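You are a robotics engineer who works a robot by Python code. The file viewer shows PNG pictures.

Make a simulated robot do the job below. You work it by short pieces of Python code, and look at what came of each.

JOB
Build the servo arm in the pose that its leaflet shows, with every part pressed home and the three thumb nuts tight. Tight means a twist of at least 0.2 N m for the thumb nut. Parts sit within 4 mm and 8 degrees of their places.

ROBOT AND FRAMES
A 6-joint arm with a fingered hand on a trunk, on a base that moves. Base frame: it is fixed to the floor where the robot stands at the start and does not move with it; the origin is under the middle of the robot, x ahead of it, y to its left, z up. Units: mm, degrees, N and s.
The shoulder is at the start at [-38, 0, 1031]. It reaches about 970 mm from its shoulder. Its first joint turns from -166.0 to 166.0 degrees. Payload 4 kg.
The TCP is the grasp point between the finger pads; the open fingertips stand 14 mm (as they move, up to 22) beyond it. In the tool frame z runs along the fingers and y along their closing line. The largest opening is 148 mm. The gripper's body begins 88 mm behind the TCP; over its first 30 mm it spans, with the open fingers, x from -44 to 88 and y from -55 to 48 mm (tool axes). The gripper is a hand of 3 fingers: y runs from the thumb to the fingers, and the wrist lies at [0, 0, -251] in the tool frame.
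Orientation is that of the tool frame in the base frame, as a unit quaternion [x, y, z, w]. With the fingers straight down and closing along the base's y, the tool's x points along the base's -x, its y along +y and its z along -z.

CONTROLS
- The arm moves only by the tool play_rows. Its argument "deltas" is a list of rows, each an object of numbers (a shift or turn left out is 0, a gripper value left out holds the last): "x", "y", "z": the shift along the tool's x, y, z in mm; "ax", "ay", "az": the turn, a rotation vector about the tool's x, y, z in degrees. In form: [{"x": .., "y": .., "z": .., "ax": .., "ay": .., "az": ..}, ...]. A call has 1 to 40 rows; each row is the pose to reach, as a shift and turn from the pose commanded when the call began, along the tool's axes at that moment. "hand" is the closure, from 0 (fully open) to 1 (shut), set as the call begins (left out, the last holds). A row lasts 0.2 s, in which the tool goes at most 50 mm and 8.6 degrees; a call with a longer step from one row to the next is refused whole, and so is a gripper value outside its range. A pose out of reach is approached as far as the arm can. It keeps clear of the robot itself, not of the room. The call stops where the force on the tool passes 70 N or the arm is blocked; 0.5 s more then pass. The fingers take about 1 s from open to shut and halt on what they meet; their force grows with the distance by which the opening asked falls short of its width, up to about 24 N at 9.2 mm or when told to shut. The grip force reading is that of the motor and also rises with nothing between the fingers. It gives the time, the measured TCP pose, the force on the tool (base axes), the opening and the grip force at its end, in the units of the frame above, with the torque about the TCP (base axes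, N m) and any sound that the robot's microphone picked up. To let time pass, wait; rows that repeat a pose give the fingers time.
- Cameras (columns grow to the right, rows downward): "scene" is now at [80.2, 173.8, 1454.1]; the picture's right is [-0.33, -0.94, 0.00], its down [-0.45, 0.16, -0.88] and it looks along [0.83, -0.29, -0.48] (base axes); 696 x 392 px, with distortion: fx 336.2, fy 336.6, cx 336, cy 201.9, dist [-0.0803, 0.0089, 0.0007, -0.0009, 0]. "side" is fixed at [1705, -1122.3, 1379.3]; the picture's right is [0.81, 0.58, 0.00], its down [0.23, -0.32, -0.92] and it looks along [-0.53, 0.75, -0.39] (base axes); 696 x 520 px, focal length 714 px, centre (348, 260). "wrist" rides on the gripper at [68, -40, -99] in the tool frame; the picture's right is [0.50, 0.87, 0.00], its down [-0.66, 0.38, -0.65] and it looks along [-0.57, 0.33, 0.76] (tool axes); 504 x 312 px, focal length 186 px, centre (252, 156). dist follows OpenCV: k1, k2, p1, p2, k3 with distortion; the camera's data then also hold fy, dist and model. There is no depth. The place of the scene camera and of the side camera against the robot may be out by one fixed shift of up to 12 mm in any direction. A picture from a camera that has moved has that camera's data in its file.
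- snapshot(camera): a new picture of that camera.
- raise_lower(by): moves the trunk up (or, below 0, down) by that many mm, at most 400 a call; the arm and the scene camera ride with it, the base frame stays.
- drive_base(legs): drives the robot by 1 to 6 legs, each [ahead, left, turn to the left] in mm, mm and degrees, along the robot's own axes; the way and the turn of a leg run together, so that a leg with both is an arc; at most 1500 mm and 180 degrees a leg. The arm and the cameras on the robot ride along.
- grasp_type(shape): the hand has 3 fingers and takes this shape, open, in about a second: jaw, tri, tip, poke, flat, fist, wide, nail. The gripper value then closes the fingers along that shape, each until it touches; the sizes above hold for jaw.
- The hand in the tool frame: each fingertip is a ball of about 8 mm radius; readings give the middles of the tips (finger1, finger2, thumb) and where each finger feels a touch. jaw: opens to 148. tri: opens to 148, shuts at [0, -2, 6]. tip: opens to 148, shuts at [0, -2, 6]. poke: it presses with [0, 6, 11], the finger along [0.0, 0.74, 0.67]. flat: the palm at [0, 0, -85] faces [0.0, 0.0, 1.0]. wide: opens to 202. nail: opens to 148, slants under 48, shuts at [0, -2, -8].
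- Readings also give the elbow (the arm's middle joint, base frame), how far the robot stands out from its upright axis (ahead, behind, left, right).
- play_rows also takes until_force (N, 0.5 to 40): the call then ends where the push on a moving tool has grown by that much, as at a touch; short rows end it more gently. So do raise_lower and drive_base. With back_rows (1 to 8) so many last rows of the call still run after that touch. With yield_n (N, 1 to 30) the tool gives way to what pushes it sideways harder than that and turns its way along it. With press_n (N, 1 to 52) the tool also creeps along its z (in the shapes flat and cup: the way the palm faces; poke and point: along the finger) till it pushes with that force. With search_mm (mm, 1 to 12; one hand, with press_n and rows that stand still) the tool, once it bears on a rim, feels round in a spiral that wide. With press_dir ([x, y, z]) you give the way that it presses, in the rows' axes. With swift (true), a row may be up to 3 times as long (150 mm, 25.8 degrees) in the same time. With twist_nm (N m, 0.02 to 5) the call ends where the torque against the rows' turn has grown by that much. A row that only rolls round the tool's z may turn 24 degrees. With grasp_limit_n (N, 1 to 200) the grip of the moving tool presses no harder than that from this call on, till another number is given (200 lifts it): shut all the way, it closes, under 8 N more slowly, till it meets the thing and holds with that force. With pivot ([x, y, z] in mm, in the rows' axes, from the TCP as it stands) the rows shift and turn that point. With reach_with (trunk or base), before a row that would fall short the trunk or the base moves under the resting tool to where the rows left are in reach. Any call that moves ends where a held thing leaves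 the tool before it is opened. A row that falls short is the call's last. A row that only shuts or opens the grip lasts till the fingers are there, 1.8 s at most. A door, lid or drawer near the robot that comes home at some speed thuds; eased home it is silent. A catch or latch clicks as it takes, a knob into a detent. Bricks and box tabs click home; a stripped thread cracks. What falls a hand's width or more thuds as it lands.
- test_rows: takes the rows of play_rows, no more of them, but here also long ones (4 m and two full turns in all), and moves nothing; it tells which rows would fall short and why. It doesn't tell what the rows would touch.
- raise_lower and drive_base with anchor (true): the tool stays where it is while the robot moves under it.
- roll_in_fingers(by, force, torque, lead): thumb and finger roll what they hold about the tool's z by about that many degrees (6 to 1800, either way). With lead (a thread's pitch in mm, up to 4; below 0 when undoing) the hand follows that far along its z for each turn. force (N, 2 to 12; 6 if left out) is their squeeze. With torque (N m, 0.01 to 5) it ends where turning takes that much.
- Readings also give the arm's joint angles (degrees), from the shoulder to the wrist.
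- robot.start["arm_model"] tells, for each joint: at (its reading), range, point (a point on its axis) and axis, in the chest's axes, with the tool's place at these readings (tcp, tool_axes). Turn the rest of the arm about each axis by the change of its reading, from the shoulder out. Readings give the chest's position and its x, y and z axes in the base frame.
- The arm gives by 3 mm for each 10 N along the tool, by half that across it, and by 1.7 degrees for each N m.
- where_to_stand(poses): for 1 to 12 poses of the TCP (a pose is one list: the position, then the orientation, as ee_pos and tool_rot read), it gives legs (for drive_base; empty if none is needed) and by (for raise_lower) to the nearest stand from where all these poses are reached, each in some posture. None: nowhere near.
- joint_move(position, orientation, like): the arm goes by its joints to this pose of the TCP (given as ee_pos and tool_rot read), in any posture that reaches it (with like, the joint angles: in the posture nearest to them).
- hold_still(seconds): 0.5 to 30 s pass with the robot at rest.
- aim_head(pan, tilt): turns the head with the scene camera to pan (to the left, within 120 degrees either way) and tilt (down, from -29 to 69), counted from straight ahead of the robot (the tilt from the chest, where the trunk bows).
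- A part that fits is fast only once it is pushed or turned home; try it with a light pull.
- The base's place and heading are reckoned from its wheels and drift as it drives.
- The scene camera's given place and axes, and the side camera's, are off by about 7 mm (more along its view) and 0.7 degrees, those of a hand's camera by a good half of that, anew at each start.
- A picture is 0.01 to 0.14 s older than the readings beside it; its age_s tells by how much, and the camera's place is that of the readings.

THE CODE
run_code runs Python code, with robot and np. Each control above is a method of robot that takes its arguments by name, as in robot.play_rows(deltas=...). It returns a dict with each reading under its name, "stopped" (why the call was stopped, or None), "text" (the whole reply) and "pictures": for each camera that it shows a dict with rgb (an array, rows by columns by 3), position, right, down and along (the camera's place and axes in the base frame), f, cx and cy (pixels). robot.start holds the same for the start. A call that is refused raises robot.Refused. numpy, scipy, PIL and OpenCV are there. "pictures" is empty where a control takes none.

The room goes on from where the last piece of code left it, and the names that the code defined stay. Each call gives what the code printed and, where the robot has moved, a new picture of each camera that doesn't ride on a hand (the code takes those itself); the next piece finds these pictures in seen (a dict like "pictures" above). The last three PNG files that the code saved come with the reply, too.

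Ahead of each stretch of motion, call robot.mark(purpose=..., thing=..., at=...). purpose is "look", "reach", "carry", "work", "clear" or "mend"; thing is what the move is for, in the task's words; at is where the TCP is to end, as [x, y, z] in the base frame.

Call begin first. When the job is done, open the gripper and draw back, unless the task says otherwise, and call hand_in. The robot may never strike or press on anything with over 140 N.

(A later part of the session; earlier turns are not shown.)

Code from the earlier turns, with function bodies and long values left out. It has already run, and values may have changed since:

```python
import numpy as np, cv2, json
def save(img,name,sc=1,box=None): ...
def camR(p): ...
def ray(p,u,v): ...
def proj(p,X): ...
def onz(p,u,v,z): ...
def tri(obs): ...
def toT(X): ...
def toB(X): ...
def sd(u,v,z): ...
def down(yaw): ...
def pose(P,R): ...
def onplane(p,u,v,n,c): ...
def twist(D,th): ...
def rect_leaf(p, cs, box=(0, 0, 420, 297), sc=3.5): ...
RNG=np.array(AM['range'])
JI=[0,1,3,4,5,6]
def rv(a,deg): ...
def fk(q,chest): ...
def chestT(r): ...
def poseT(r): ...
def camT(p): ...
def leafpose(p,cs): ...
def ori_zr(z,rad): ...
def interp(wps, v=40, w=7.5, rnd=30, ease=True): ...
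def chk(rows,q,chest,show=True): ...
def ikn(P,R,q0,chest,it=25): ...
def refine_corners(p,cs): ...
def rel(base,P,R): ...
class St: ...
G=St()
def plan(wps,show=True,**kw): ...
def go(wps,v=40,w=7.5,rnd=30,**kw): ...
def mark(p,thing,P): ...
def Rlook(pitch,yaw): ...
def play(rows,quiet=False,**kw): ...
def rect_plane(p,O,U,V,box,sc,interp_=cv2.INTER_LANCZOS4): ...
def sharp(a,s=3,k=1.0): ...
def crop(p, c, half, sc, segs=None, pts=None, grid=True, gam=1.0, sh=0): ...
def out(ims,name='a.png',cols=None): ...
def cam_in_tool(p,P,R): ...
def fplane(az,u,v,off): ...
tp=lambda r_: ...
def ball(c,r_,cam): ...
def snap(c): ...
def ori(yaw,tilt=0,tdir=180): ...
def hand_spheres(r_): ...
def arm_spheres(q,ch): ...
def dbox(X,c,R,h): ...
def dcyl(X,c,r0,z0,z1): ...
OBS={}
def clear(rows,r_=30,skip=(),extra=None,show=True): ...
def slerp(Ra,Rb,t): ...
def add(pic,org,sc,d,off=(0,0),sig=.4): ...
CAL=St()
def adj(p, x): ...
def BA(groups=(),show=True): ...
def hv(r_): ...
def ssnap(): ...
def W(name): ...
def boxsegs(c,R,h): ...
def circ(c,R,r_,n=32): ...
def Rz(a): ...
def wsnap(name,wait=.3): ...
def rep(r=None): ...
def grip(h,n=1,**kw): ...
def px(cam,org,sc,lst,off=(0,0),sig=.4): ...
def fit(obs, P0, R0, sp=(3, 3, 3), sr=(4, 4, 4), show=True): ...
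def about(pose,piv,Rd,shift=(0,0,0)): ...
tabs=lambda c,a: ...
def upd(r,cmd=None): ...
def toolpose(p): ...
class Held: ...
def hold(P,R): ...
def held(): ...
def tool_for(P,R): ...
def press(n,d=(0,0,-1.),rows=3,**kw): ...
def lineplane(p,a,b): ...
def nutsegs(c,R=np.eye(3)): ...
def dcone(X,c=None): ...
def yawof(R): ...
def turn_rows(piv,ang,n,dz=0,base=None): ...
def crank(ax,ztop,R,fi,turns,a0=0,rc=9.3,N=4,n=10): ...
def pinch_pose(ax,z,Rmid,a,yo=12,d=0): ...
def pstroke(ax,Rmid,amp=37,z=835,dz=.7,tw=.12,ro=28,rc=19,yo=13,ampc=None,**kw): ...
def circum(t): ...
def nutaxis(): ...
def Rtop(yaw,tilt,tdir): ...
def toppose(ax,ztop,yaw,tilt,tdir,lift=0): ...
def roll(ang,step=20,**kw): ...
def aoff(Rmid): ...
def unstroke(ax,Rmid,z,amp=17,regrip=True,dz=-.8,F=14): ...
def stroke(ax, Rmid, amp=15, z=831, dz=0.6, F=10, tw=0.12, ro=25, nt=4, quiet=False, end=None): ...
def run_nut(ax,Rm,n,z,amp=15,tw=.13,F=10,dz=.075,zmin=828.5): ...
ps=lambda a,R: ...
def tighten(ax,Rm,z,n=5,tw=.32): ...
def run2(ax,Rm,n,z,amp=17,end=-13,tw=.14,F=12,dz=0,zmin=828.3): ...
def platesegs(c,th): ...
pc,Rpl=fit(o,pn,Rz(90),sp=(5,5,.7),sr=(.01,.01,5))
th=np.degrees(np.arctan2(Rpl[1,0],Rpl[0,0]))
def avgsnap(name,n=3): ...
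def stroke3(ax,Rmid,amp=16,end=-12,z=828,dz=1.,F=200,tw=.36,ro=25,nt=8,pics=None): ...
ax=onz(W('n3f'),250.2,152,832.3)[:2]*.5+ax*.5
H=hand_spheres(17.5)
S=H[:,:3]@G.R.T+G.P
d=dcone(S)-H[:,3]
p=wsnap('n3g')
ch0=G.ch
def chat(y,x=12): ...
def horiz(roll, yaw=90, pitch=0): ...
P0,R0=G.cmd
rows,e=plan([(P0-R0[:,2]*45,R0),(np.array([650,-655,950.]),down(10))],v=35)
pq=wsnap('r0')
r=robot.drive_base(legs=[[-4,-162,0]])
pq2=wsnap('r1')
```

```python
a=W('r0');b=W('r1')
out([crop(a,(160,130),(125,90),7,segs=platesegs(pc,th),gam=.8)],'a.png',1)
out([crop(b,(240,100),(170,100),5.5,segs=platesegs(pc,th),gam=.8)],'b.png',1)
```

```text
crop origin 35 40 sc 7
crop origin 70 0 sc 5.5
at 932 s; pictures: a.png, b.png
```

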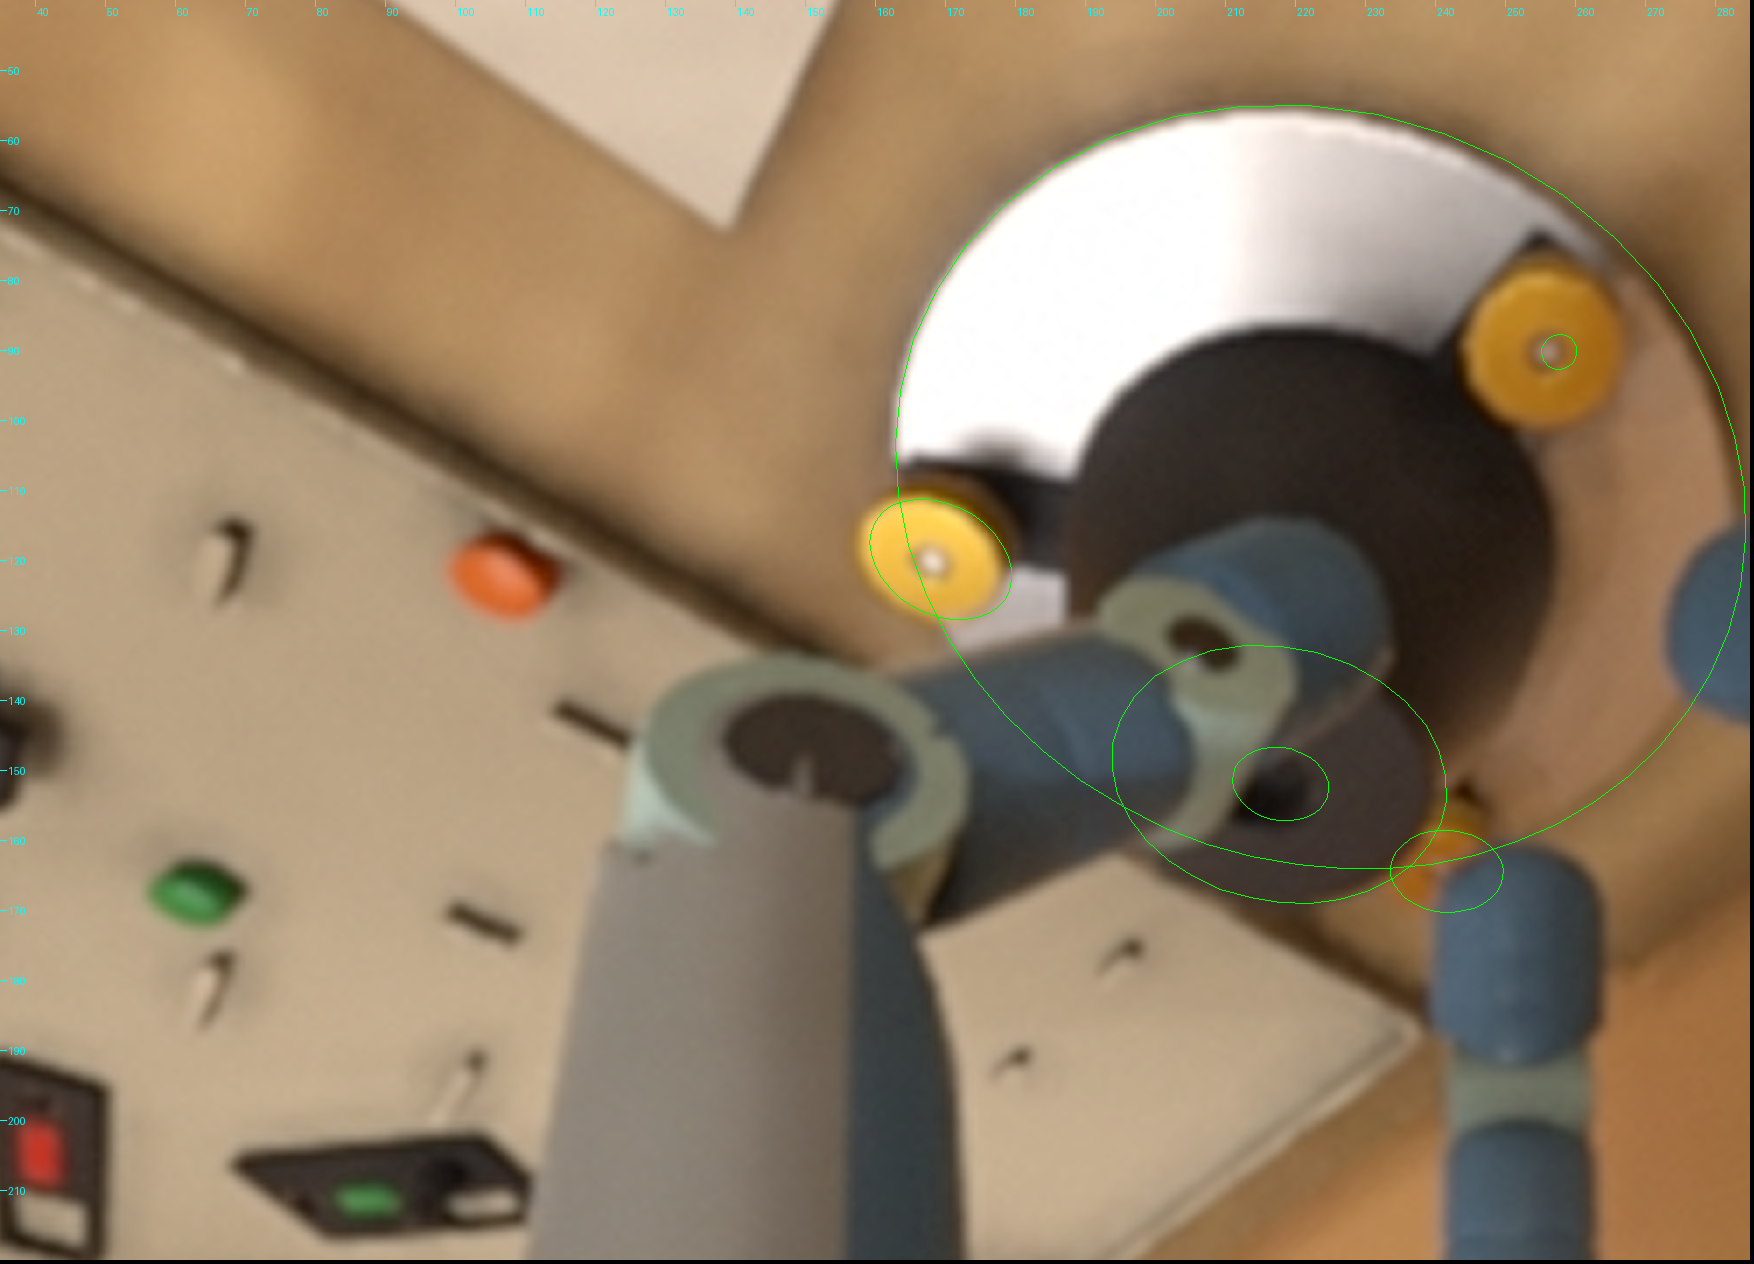

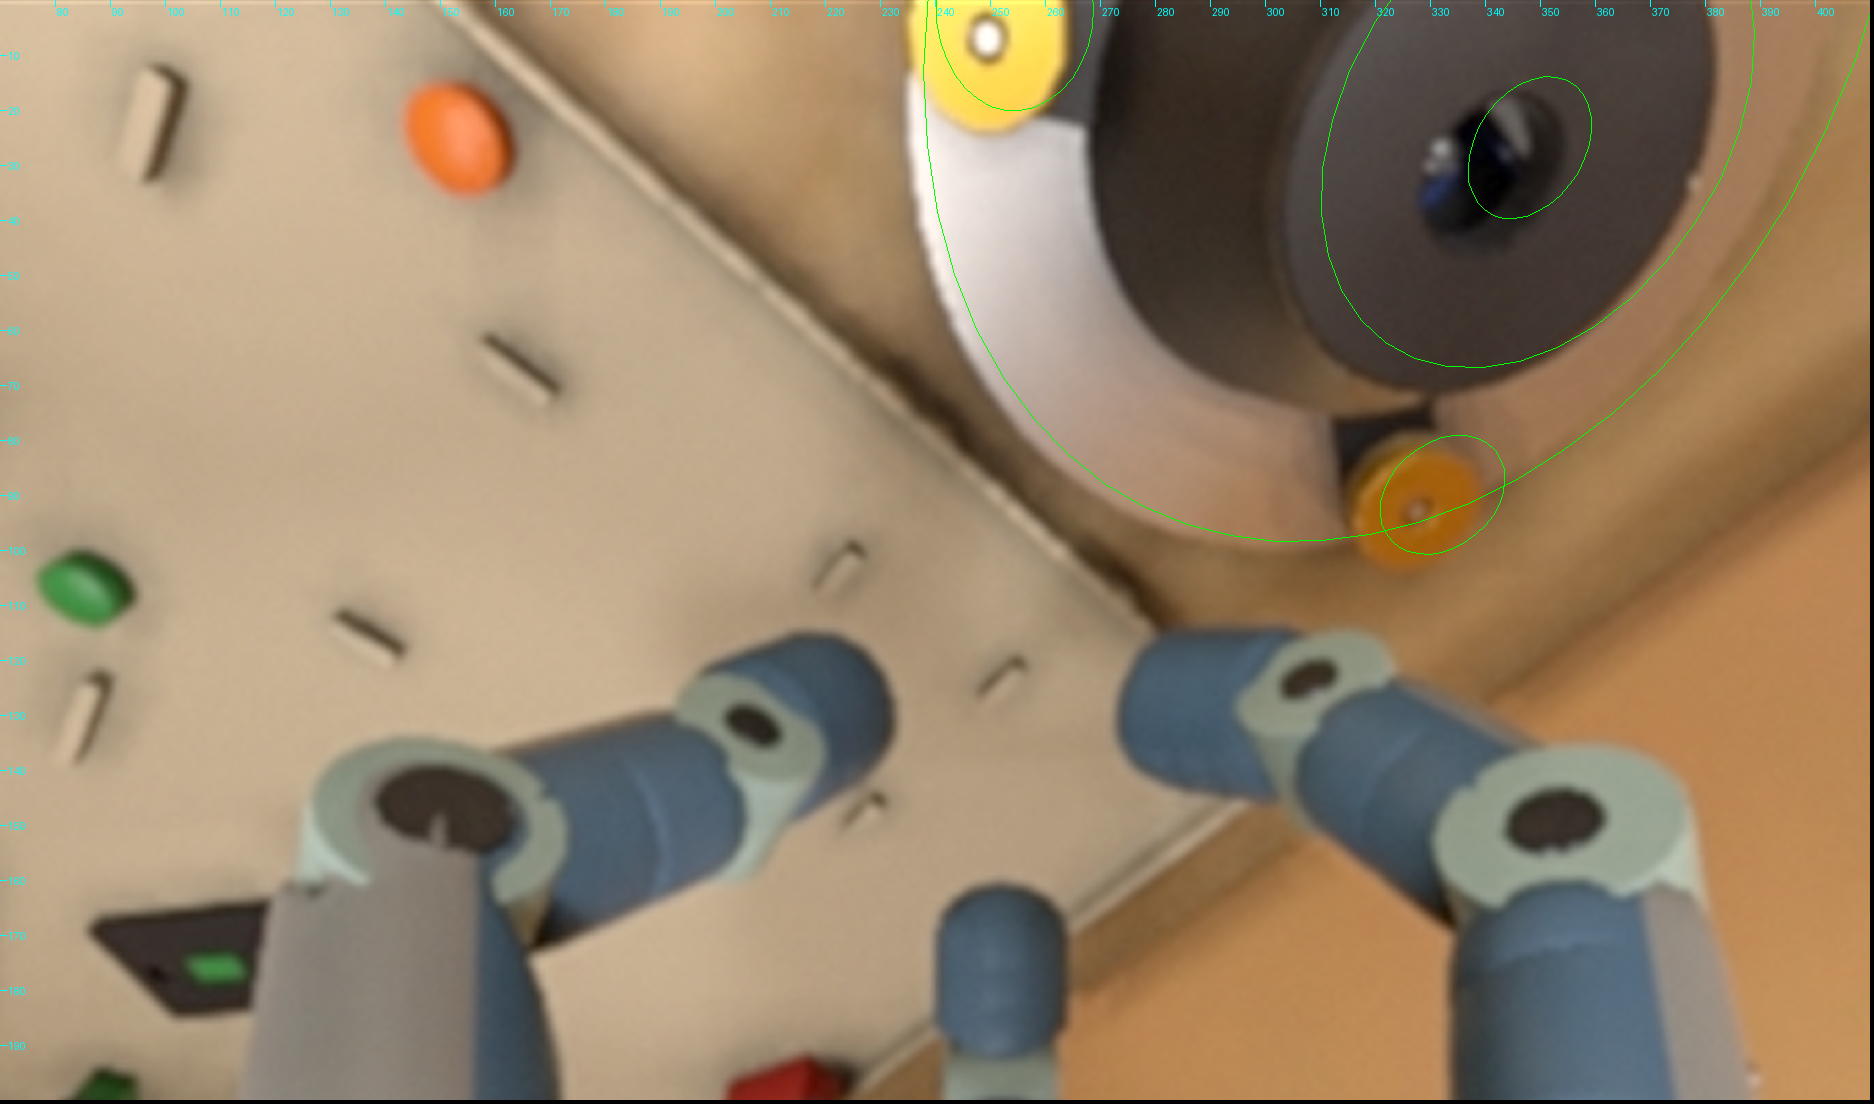

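```python
pairs=[('nut2',832,(932,562),(988,38)),('ocap',811,(503,578),(459,139)),('gcap',811,(195,895),(84,590)),('s1',809,(226,562),(153,122)),('s2',809,(484,925),(369,637)),('s3',809,(213,988),(86,718)),('s4',809,(1120,958),(839,567)),('s5',809,(1011,1064),(1001,678)),('gp',814,(232,1166),(88,929)),('gl',814,(368,1200),(215,968))]
A=[];B=[]
for n,z,u,v in pairs:
    A.append(onz(a,35+u[0]/7,40+u[1]/7,z));B.append(onz(b,70+v[0]/5.5,v[1]/5.5,z));print(n,A[-1].round(1),(B[-1]-A[-1]).round(1))
print('nut3',onz(a,35+1545/7,40+349/7,832.3),'nut1 new',onz(b,70+1416/5.5,513/5.5,832.3),'nut2 new',onz(b,70+988/5.5,38/5.5,832.3),'hole',onz(b,70+1492/5.5,170/5.5,882.8))
```

```text
nut2 [ 592.4 -761.8  832. ] [-0.  -3.8  0. ]
ocap [ 525.1 -840.4  811. ] [-0.6 -4.3  0. ]
gcap [ 490.  -993.4  811. ] [-1.1 -6.1  0. ]
s1 [ 479.3 -876.4  809. ] [-1.4 -5.1  0. ]
s2 [ 548.8 -959.8  809. ] [-0.7 -7.5  0. ]
s3 [  498.3 -1036.1   809. ] [-1.8 -9.   0. ]
s4 [ 682.8 -861.2  809. ] [-51.7  -8.9   0. ]
s5 [ 681.3 -922.3  809. ] [ 1.6 54.6  0. ]
gp [  517.9 -1121.1   814. ] [ -2.  -10.2   0. ]
gl [  554.2 -1114.6   814. ] [-1.8 -9.6  0. ]
nut3 [ 653.76 -654.74  832.3 ] nut1 new [ 715.97 -766.51  832.3 ] nut2 new [ 592.36 -765.5   832.3 ] hole [ 653.8  -729.42  882.8 ]
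at 932 s; pictures: none, as the robot has not moved
```

```python
SH=np.array([0,-4.,0])
def ssnap():
    p=adj(snap('side'),CAL.s);p['position']=p['position']+SH;return p
def savg(n=4):
    ps=[ssnap() for i in range(n)];p=ps[-1];p['rgb']=np.mean([q['rgb'] for q in ps],0).round().astype(np.uint8);return p
def cavg(n=4):
    ps=[snap('scene') for i in range(n)];p=ps[-1];p['rgb']=np.mean([q['rgb'] for q in ps],0).round().astype(np.uint8);return p
pc=np.array([654.0,-729.7,810.3]);th=89.6
S1=savg();C1=cavg()
out([crop(S1,[400,-1059,850],(55,45),9,gam=.6),crop(C1,[410,-1010,830],(55,45),9,gam=.6)],'a.png',2)
out([crop(C1,(222,198),(115,70),8,sh=.6)],'b.png',1)
out([crop(S1,[654,-730,850],(55,45),9,gam=.6,segs=platesegs(pc,th))],'c.png',1)
```

```text
crop origin 186 292 sc 9
crop origin 387 187 sc 9
crop origin 107 128 sc 8
crop origin 309 199 sc 9
at 932 s; pictures: a.png, b.png, c.png
```

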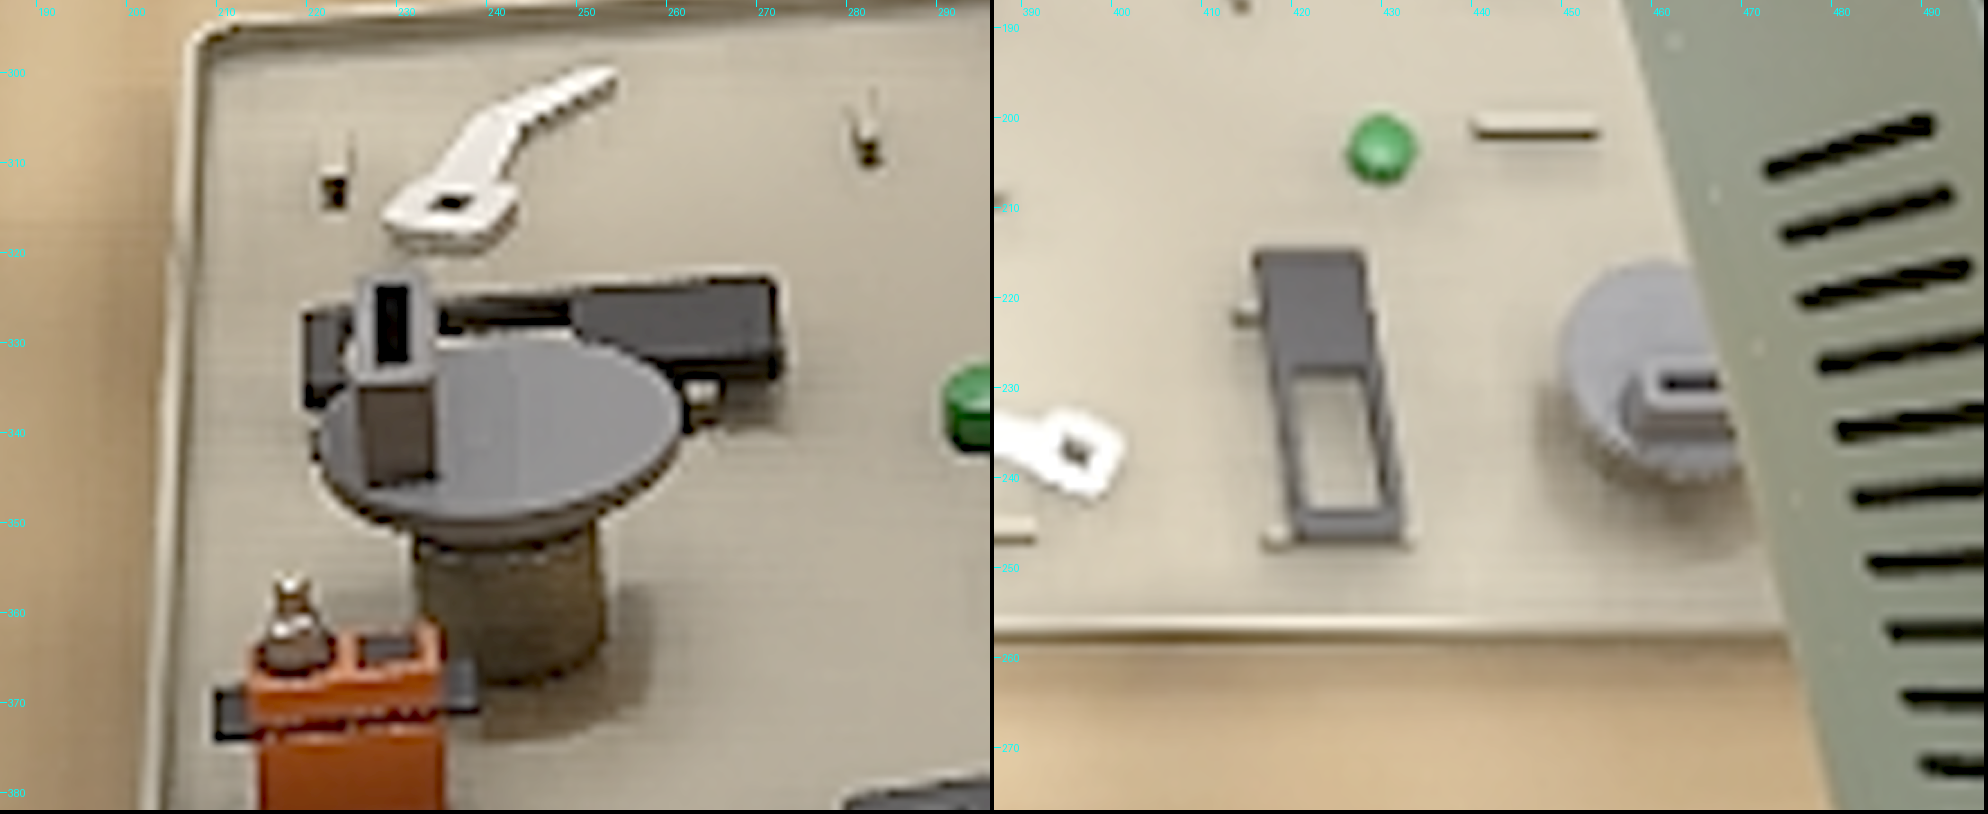

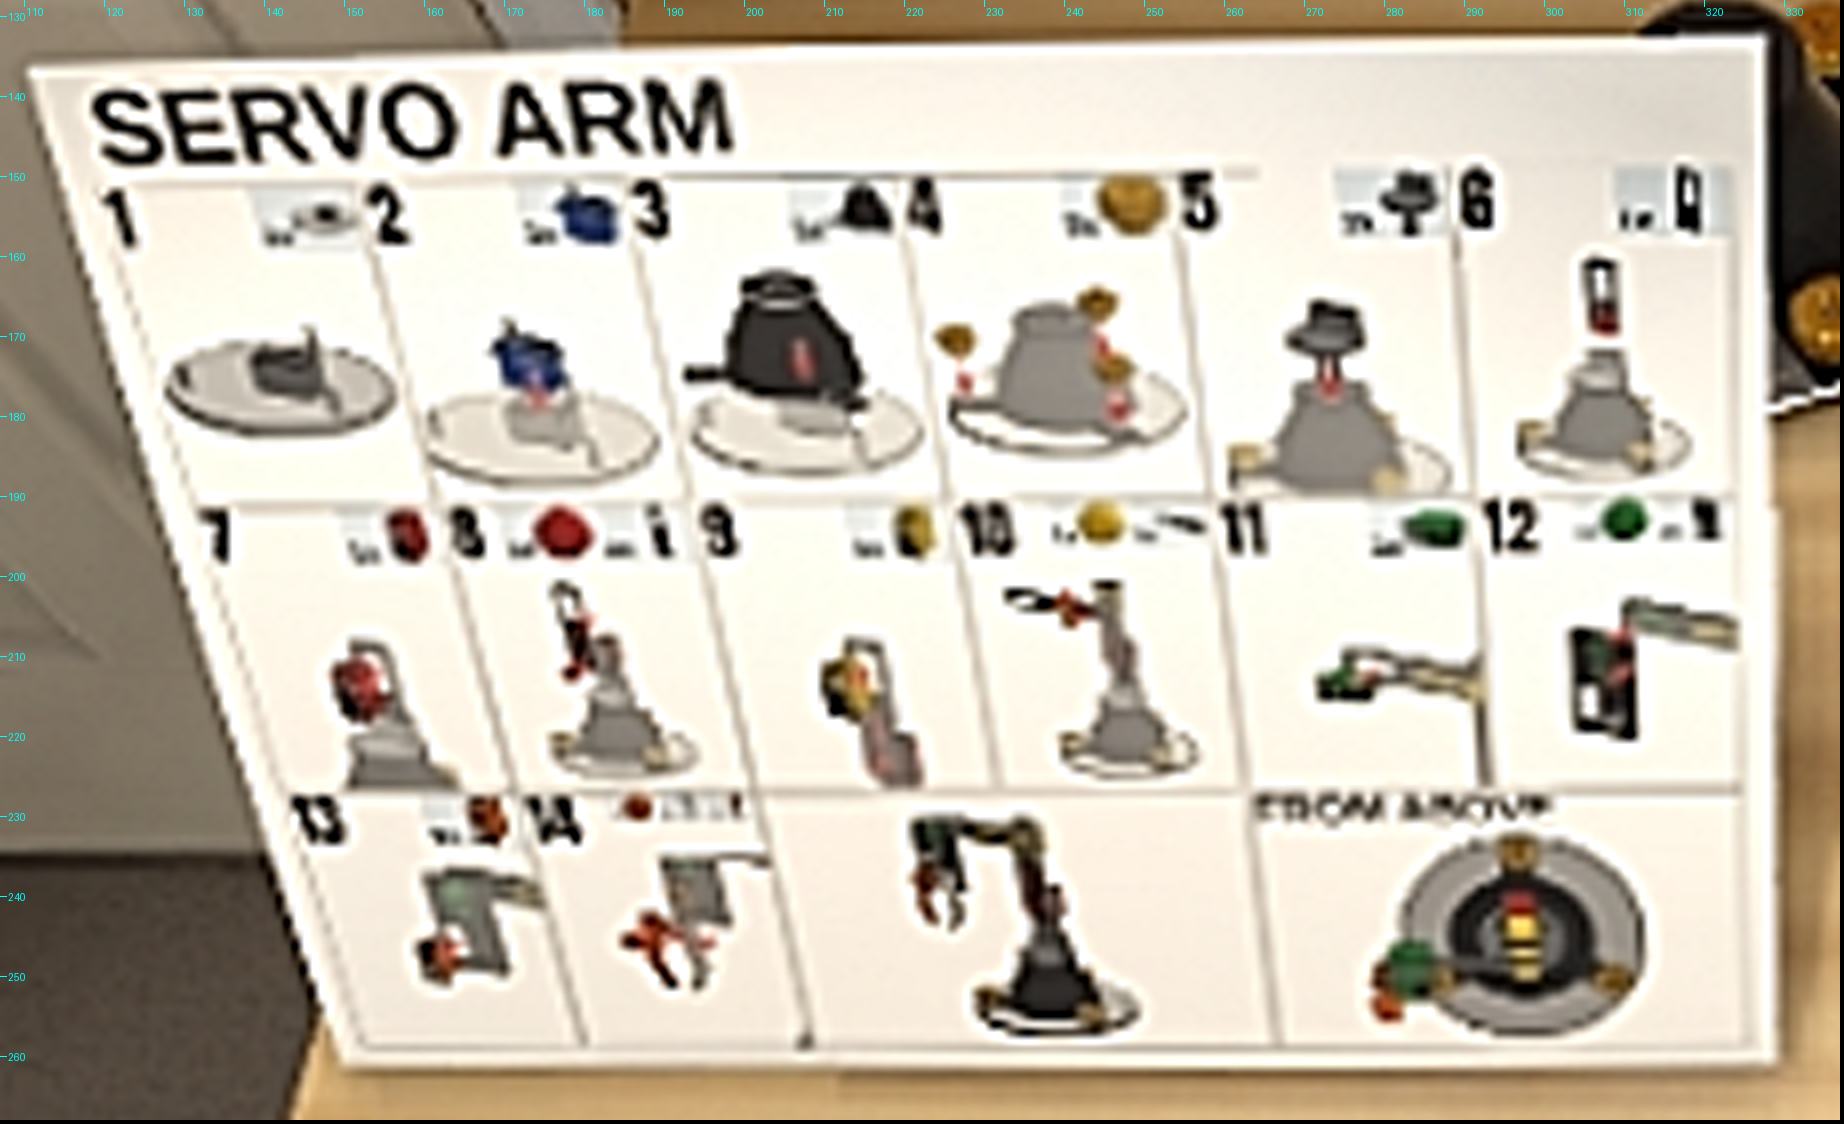

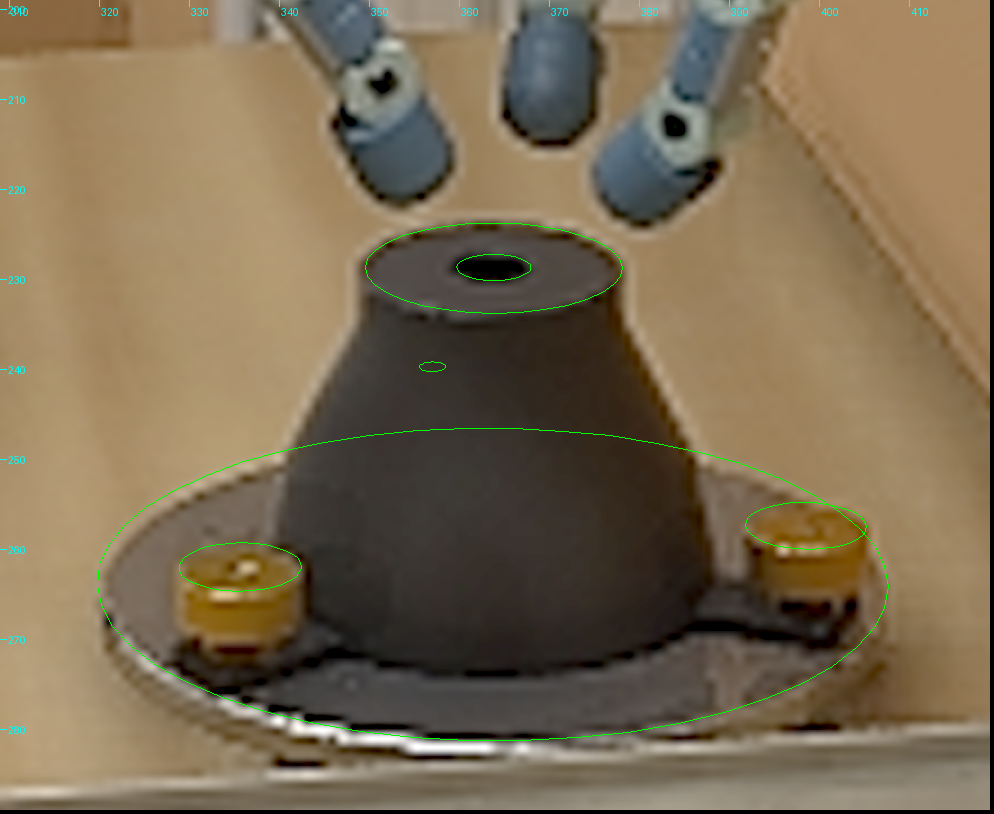

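```python
b0=onz(S1,242.6,362.3,804.8);print('stand',b0)
o,d=ray(S1,241.2,339.3)
for y in (-1050,-1055,-1060): print(onplane(S1,241.2,339.3,[0,1,0],y),np.linalg.norm(onplane(S1,220.6,341,[0,1,0],y)-onplane(S1,261.7,337.6,[0,1,0],y)))
tt=onplane(S1,241.2,339.3,[0,1,0],b0[1])
mark('reach','turntable',[tt[0],tt[1],tt[2]+3])
rows,e=plan([(np.array([tt[0],tt[1]+5,tt[2]+75]),down(6))],v=45)
clear(rows,52)
play(rows,hand=hv(52))
p=wsnap('t0');out([crop(p,tt,(70,60),8,gam=.7,segs=[circ(tt,np.eye(3),33)])],'a.png',1)
```

```text
stand [  399.98 -1055.47   804.8 ]
[  400.39 -1050.     841.47] 61.184015751678814
[  400.33 -1055.     844.24] 60.863509564222156
[  400.28 -1060.     847.  ] 60.543003376765554
n 9 maxerr 0.03 qmin [-12.  27.  67.  -1.  26. -20.] qmax [ 12.  50. 123.   2.  59.   2.] end [ 12.  27. 123.   2.  26. -20.] maxstep [ 4.  5. 11.  1.  6.  5.]
n 9 maxerr 0.03 qmin [-12.  27.  67.  -1.  26. -20.] qmax [ 12.  50. 123.   2.  59.   2.] end [ 12.  27. 123.   2.  26. -20.] maxstep [ 4.  5. 11.  1.  6.  5.]
{'leaflet': (49.4, 1, 37), 'cone': (59.3, 0, 9), 'turntable': (33.0, 7, 31)}
t=934.1 P=[  398.8 -1050.6   918.2] err=[-1.5 -0.1 -1.3] [-0.1 -0.2  0.3] F=[ 0.1 -0.2 -1. ] Tq=[ 0.01 -0.02  0.06] open=86.7 gf=0.1 q=[ 12.  27. 123.   2.  25. -20.]
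crop origin 180 49 sc 8
at 934 s; pictures: scene, side, a.png
```

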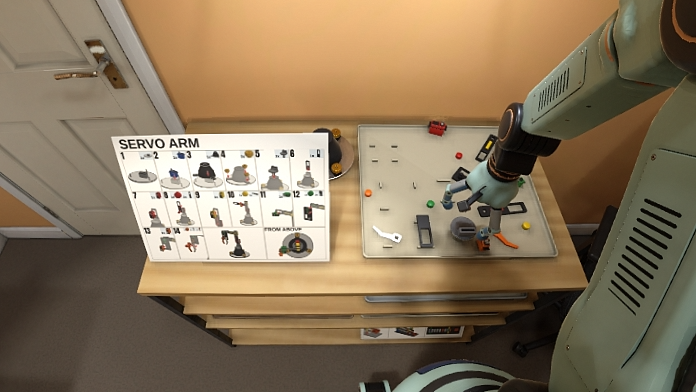

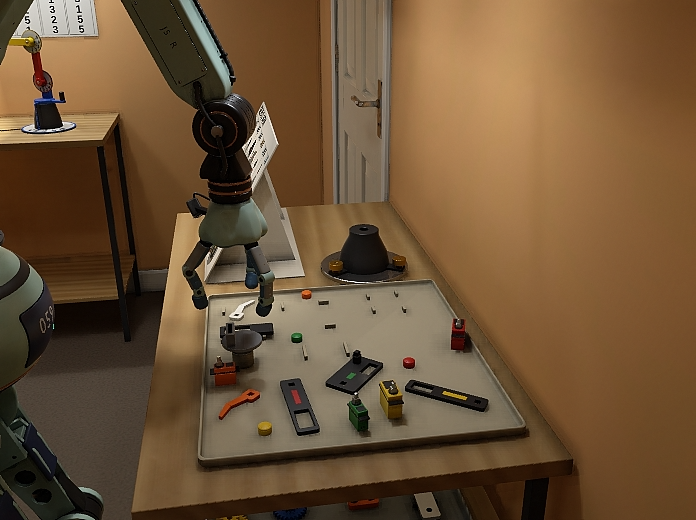

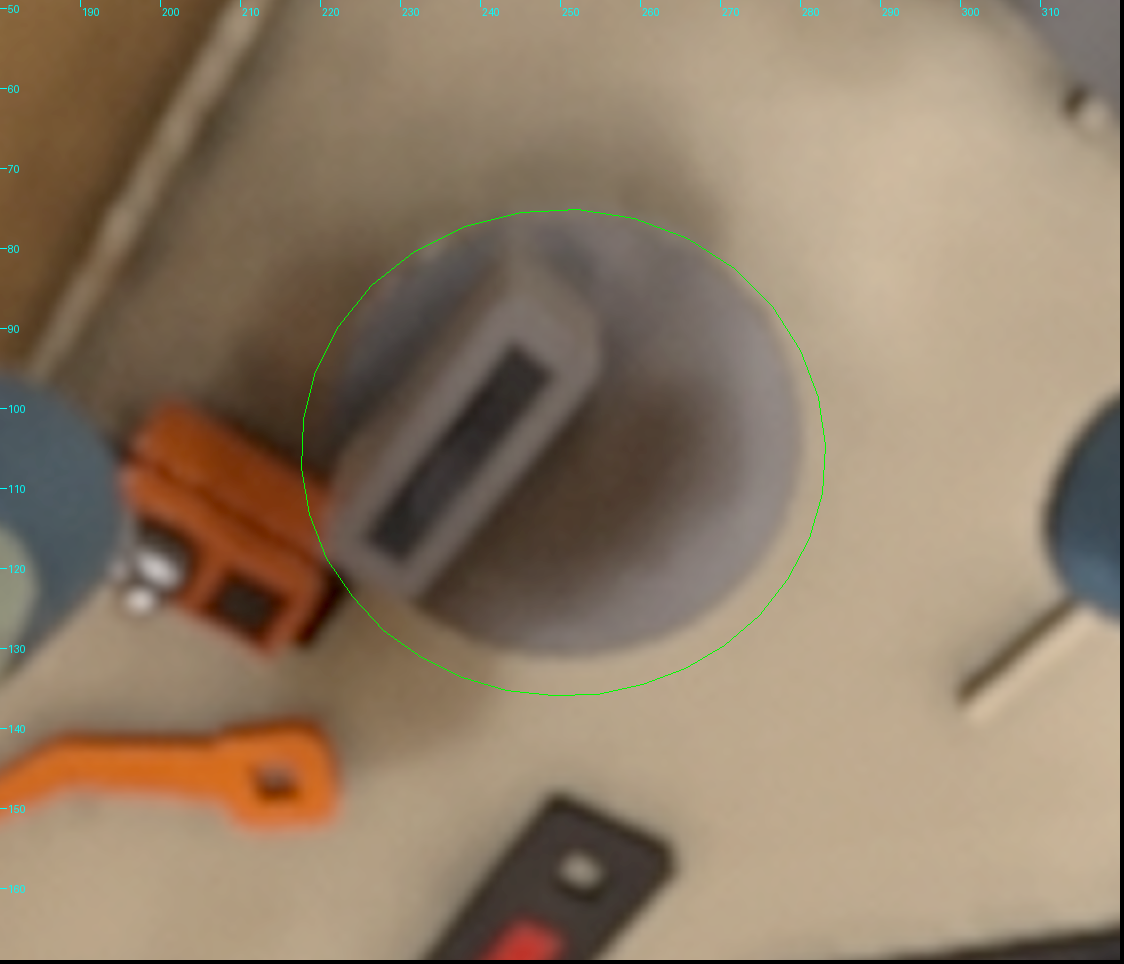

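```python
a=W('t0')
def w_(X,Y,o=(180,49),s=8): return (o[0]+X/s,o[1]+Y/s)
def s_(X,Y,o=(186,292),s=9): return (o[0]+X/s,o[1]+Y/s)
cs=[]
for u,v in [((516,343),(377,286)),((555,372),(409,285)),((401,563),(411,363)),((367,540),(377,365))]:
    X,e=tri([(a,*w_(*u)),(S1,*s_(*v))]);cs.append(X);print(X.round(1),e)
zt=np.mean(cs,0)[2]
cs=np.array([onz(a,*w_(*u),zt) for u in [(516,343),(555,372),(401,563),(367,540)]]);print(cs.round(1))
d=cs[0]+cs[1]-cs[2]-cs[3];print('slot centre',cs.mean(0),'dir',np.degrees(np.arctan2(d[1],d[0])),np.linalg.norm(d)/2)
for z in (840,842,844):
    Q=np.array([onz(a,*w_(*u),z) for u in [(803,440),(565,659),(740,590),(725,275),(450,625),(340,400)]]);
    A_=np.c_[2*Q[:,:2],np.ones(len(Q))];s=np.linalg.lstsq(A_,(Q[:,:2]**2).sum(1),rcond=None)[0];print(z,s[:2],np.sqrt(s[2]+s[0]**2+s[1]**2),onz(S1,241.2,339.3,z))
```

```text
[  381.9 -1038.1   863.2] [0.6, 0.6]
[  387.2 -1038.3   863. ] [0.6, 0.6]
[  386.4 -1067.4   863.9] [0.8, 0.8]
[  381.2 -1067.1   864. ] [0.5, 0.5]
[[  381.2 -1038.1   863.5]
 [  386.4 -1038.2   863.5]
 [  385.6 -1067.6   863.5]
 [  380.8 -1067.4   863.5]]
slot centre [  383.53 -1052.79   863.54] dir 88.86825966894324 29.361406166540885
840 [  400.82 -1054.61] 29.922231814476046 [  400.42 -1047.35   840.  ]
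842 [  400.23 -1053.83] 29.586080067289416 [  400.38 -1050.96   842.  ]
844 [  399.65 -1053.05] 29.249928320089133 [  400.34 -1054.58   844.  ]
at 934 s; pictures: none, as the robot has not moved
```

```python
tt=np.array([400.0,-1053.4,843.]);Rtt=Rz(-1.1)
Pg=np.array([tt[0],tt[1],847.2])
mark('reach','turntable',Pg)
go([(Pg+[0,0,25],down(6)),(Pg,down(6))],v=25,hand=hv(47))
print(G.r['fingertips'])
r=grip(1,n=2,grasp_limit_n=14)
def ttsegs(c,R):
    return [circ(c,R,30),circ(c-R[:,2]*4,R,30)]+boxsegs(c+R@[-16.5,0,10.2],R,[6.5,19,10.2])+[boxsegs(c+R@[-16.5,0,10.2],R,[2.5,14.7,10.2])[0]]
p=wsnap('t1');out([crop(p,tt,(70,60),8,gam=.7,segs=ttsegs(tt,Rtt)),crop(ssnap(),tt,(45,45),9,gam=.6,segs=ttsegs(tt,Rtt))],'a.png',2)
```

```text
t=935.4 P=[  400.3 -1053.2   847.3] err=[0.3 0.2 0.1] [-0.   0.1 -0.2] F=[0.6 0.4 0.8] Tq=[-0.01  0.01  0.01] open=77.4 gf=0.1 q=[ 12.  37. 122.   3.  17. -21.]
[[40.7, 23.1, 6.2], [-39.9, 22.9, 5.7], [-0.9, -47.0, 6.6]]
t=936.9 P=[  400.  -1053.6   847.3] err=[-0.1 -0.3  0. ] [-0.1  0.  -0.1] F=[-0.1 -0.9  0.3] Tq=[-0.   -0.01 -0.04] open=54.4 gf=13.9 q=[ 12.  37. 122.   3.  17. -21.] | mean force: [0.16, 0.25, 0.12] | touch: [[27.1, 14.9, 5.4], [-23.5, 14.4, 6.2], [-0.4, -28.6, 5.7]]
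  tips [[31.1, 17.5, 5.3], [-29.2, 17.4, 6.1], [0.2, -33.1, 6.0]]
crop origin 184 86 sc 8
crop origin 196 295 sc 9
at 937 s; pictures: scene, side, a.png
```

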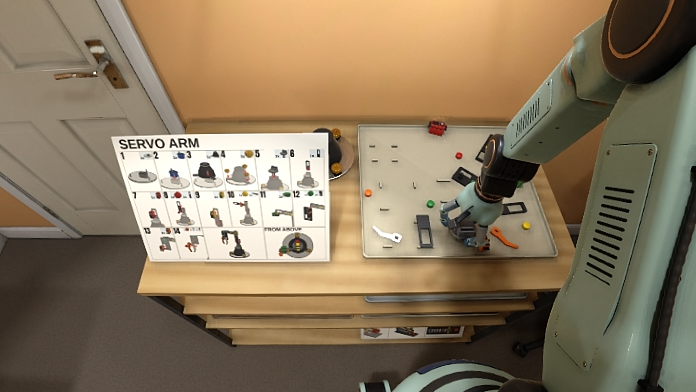

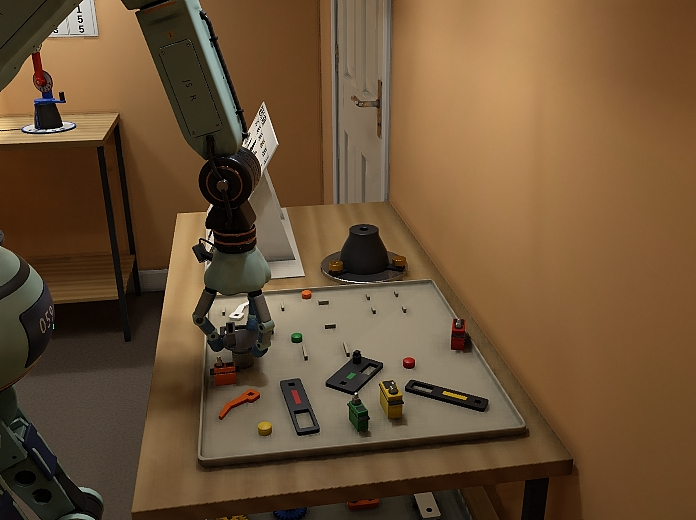

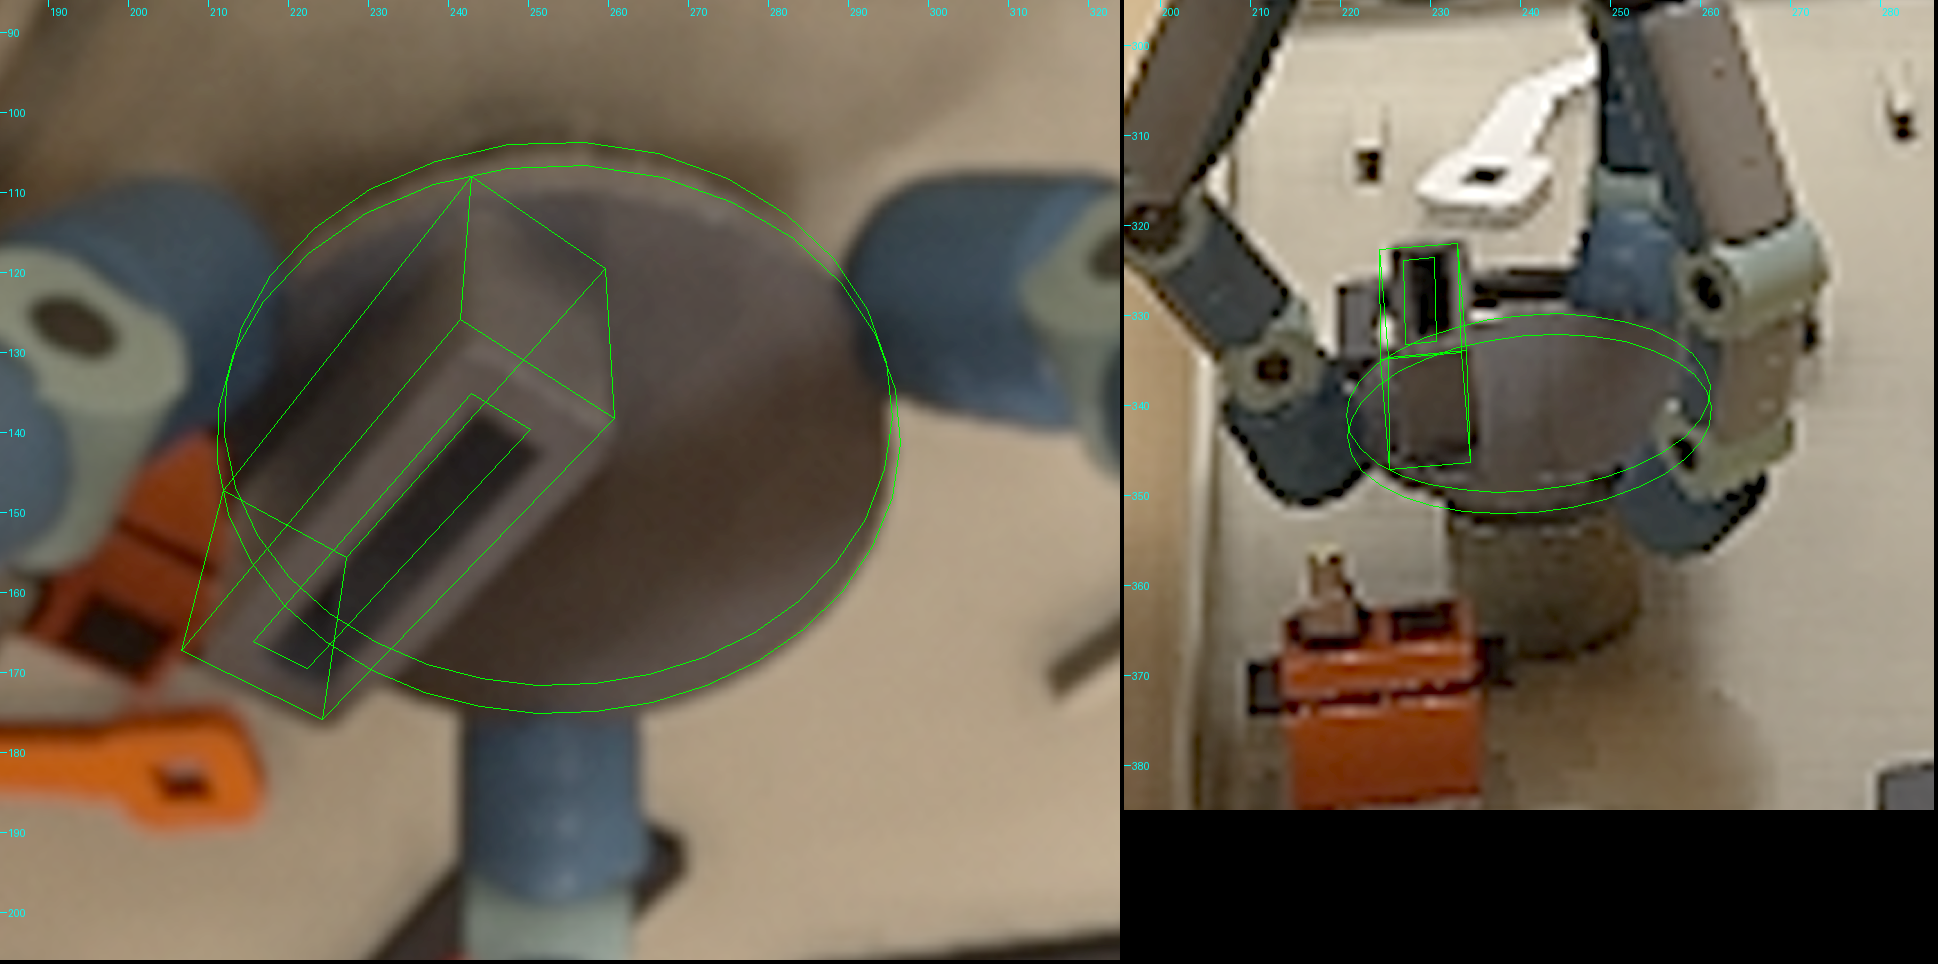

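```python
tt=np.array([400.0,-1053.6,844.5]);hold(tt,Rtt)
OBS['leaflet_old']=OBS.pop('leaflet');OBS['leaflet']=lambda X:OBS_l(X-SH)
OBS_l=OBS.pop('leaflet_old');OBS.pop('turntable')
Rt=Rz(th-90-90)
hole=np.array([653.9,-729.6,883.])
tgt=tool_for(hole+[0,0,56],Rt)
mark('carry','turntable',tool_for(hole+[0,0,5],Rt)[0])
P0,R0=G.cmd
wps=[(P0+[0,0,20],R0),(P0+[0,0,60],R0),(np.array([560,-900,965.]),slerp(R0,tgt[1],.55)),(tgt[0]+[0,-20,20],tgt[1]),tgt]
rows,e=plan(wps,v=40,rnd=20);rows=[(P0+[0,0,6],R0)]+rows
clear(rows,35)
play(rows)
p=wsnap('t2');s=savg(3);Ph,Rh=held()
def ttsegs(c,R):
    return [circ(c,R,28),circ(c-R[:,2]*4,R,28)]+boxsegs(c+R@[-16,0,9.5],R,[6,18,9.5])+[boxsegs(c+R@[-16,0,9.5],R,[2.5,14.3,9.5])[0]]+[np.array([c,c-R[:,2]*60])]
out([crop(p,Ph-[0,0,20],(70,70),7.5,gam=.6,segs=ttsegs(Ph,Rh)+platesegs(pc,th)),crop(s,Ph-[0,0,25],(38,45),12,gam=.6,segs=ttsegs(Ph,Rh)+platesegs(pc,th))],'a.png',2)
```

```text
n 16 maxerr 0.03 qmin [-20.  29.  44.  -2.  19. -21.] qmax [ 12.  62. 122.   3.  70. 104.] end [-20.  62.  44.  -2.  70. 104.] maxstep [ 3.  5.  9.  1.  5. 11.]
n 17 maxerr 0.03 qmin [-20.  29.  44.  -2.  17. -21.] qmax [ 12.  62. 122.   3.  70. 104.] end [-20.  62.  44.  -2.  70. 104.] maxstep [ 3.  5.  9.  1.  5. 11.]
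{'table': (37.2, 0, 9), 'cone': (45.4, 16, 9)}
t=940.8 P=[ 653.8 -730.2  942.2] err=[-0.1 -0.6  0.4] [ 0.1 -0.1  0.2] F=[-0.  -0.3 -0.7] Tq=[-0.01 -0.02  0.06] open=54.5 gf=13.9 q=[-20.  63.  43.  -2.  70. 104.] | touch: [[27.0, 14.2, 4.5], [-23.5, 13.8, 5.7], [0.2, -30.4, 6.3]]
crop origin 187 62 sc 7.5
crop origin 326 168 sc 12
at 941 s; pictures: scene, side, a.png
```

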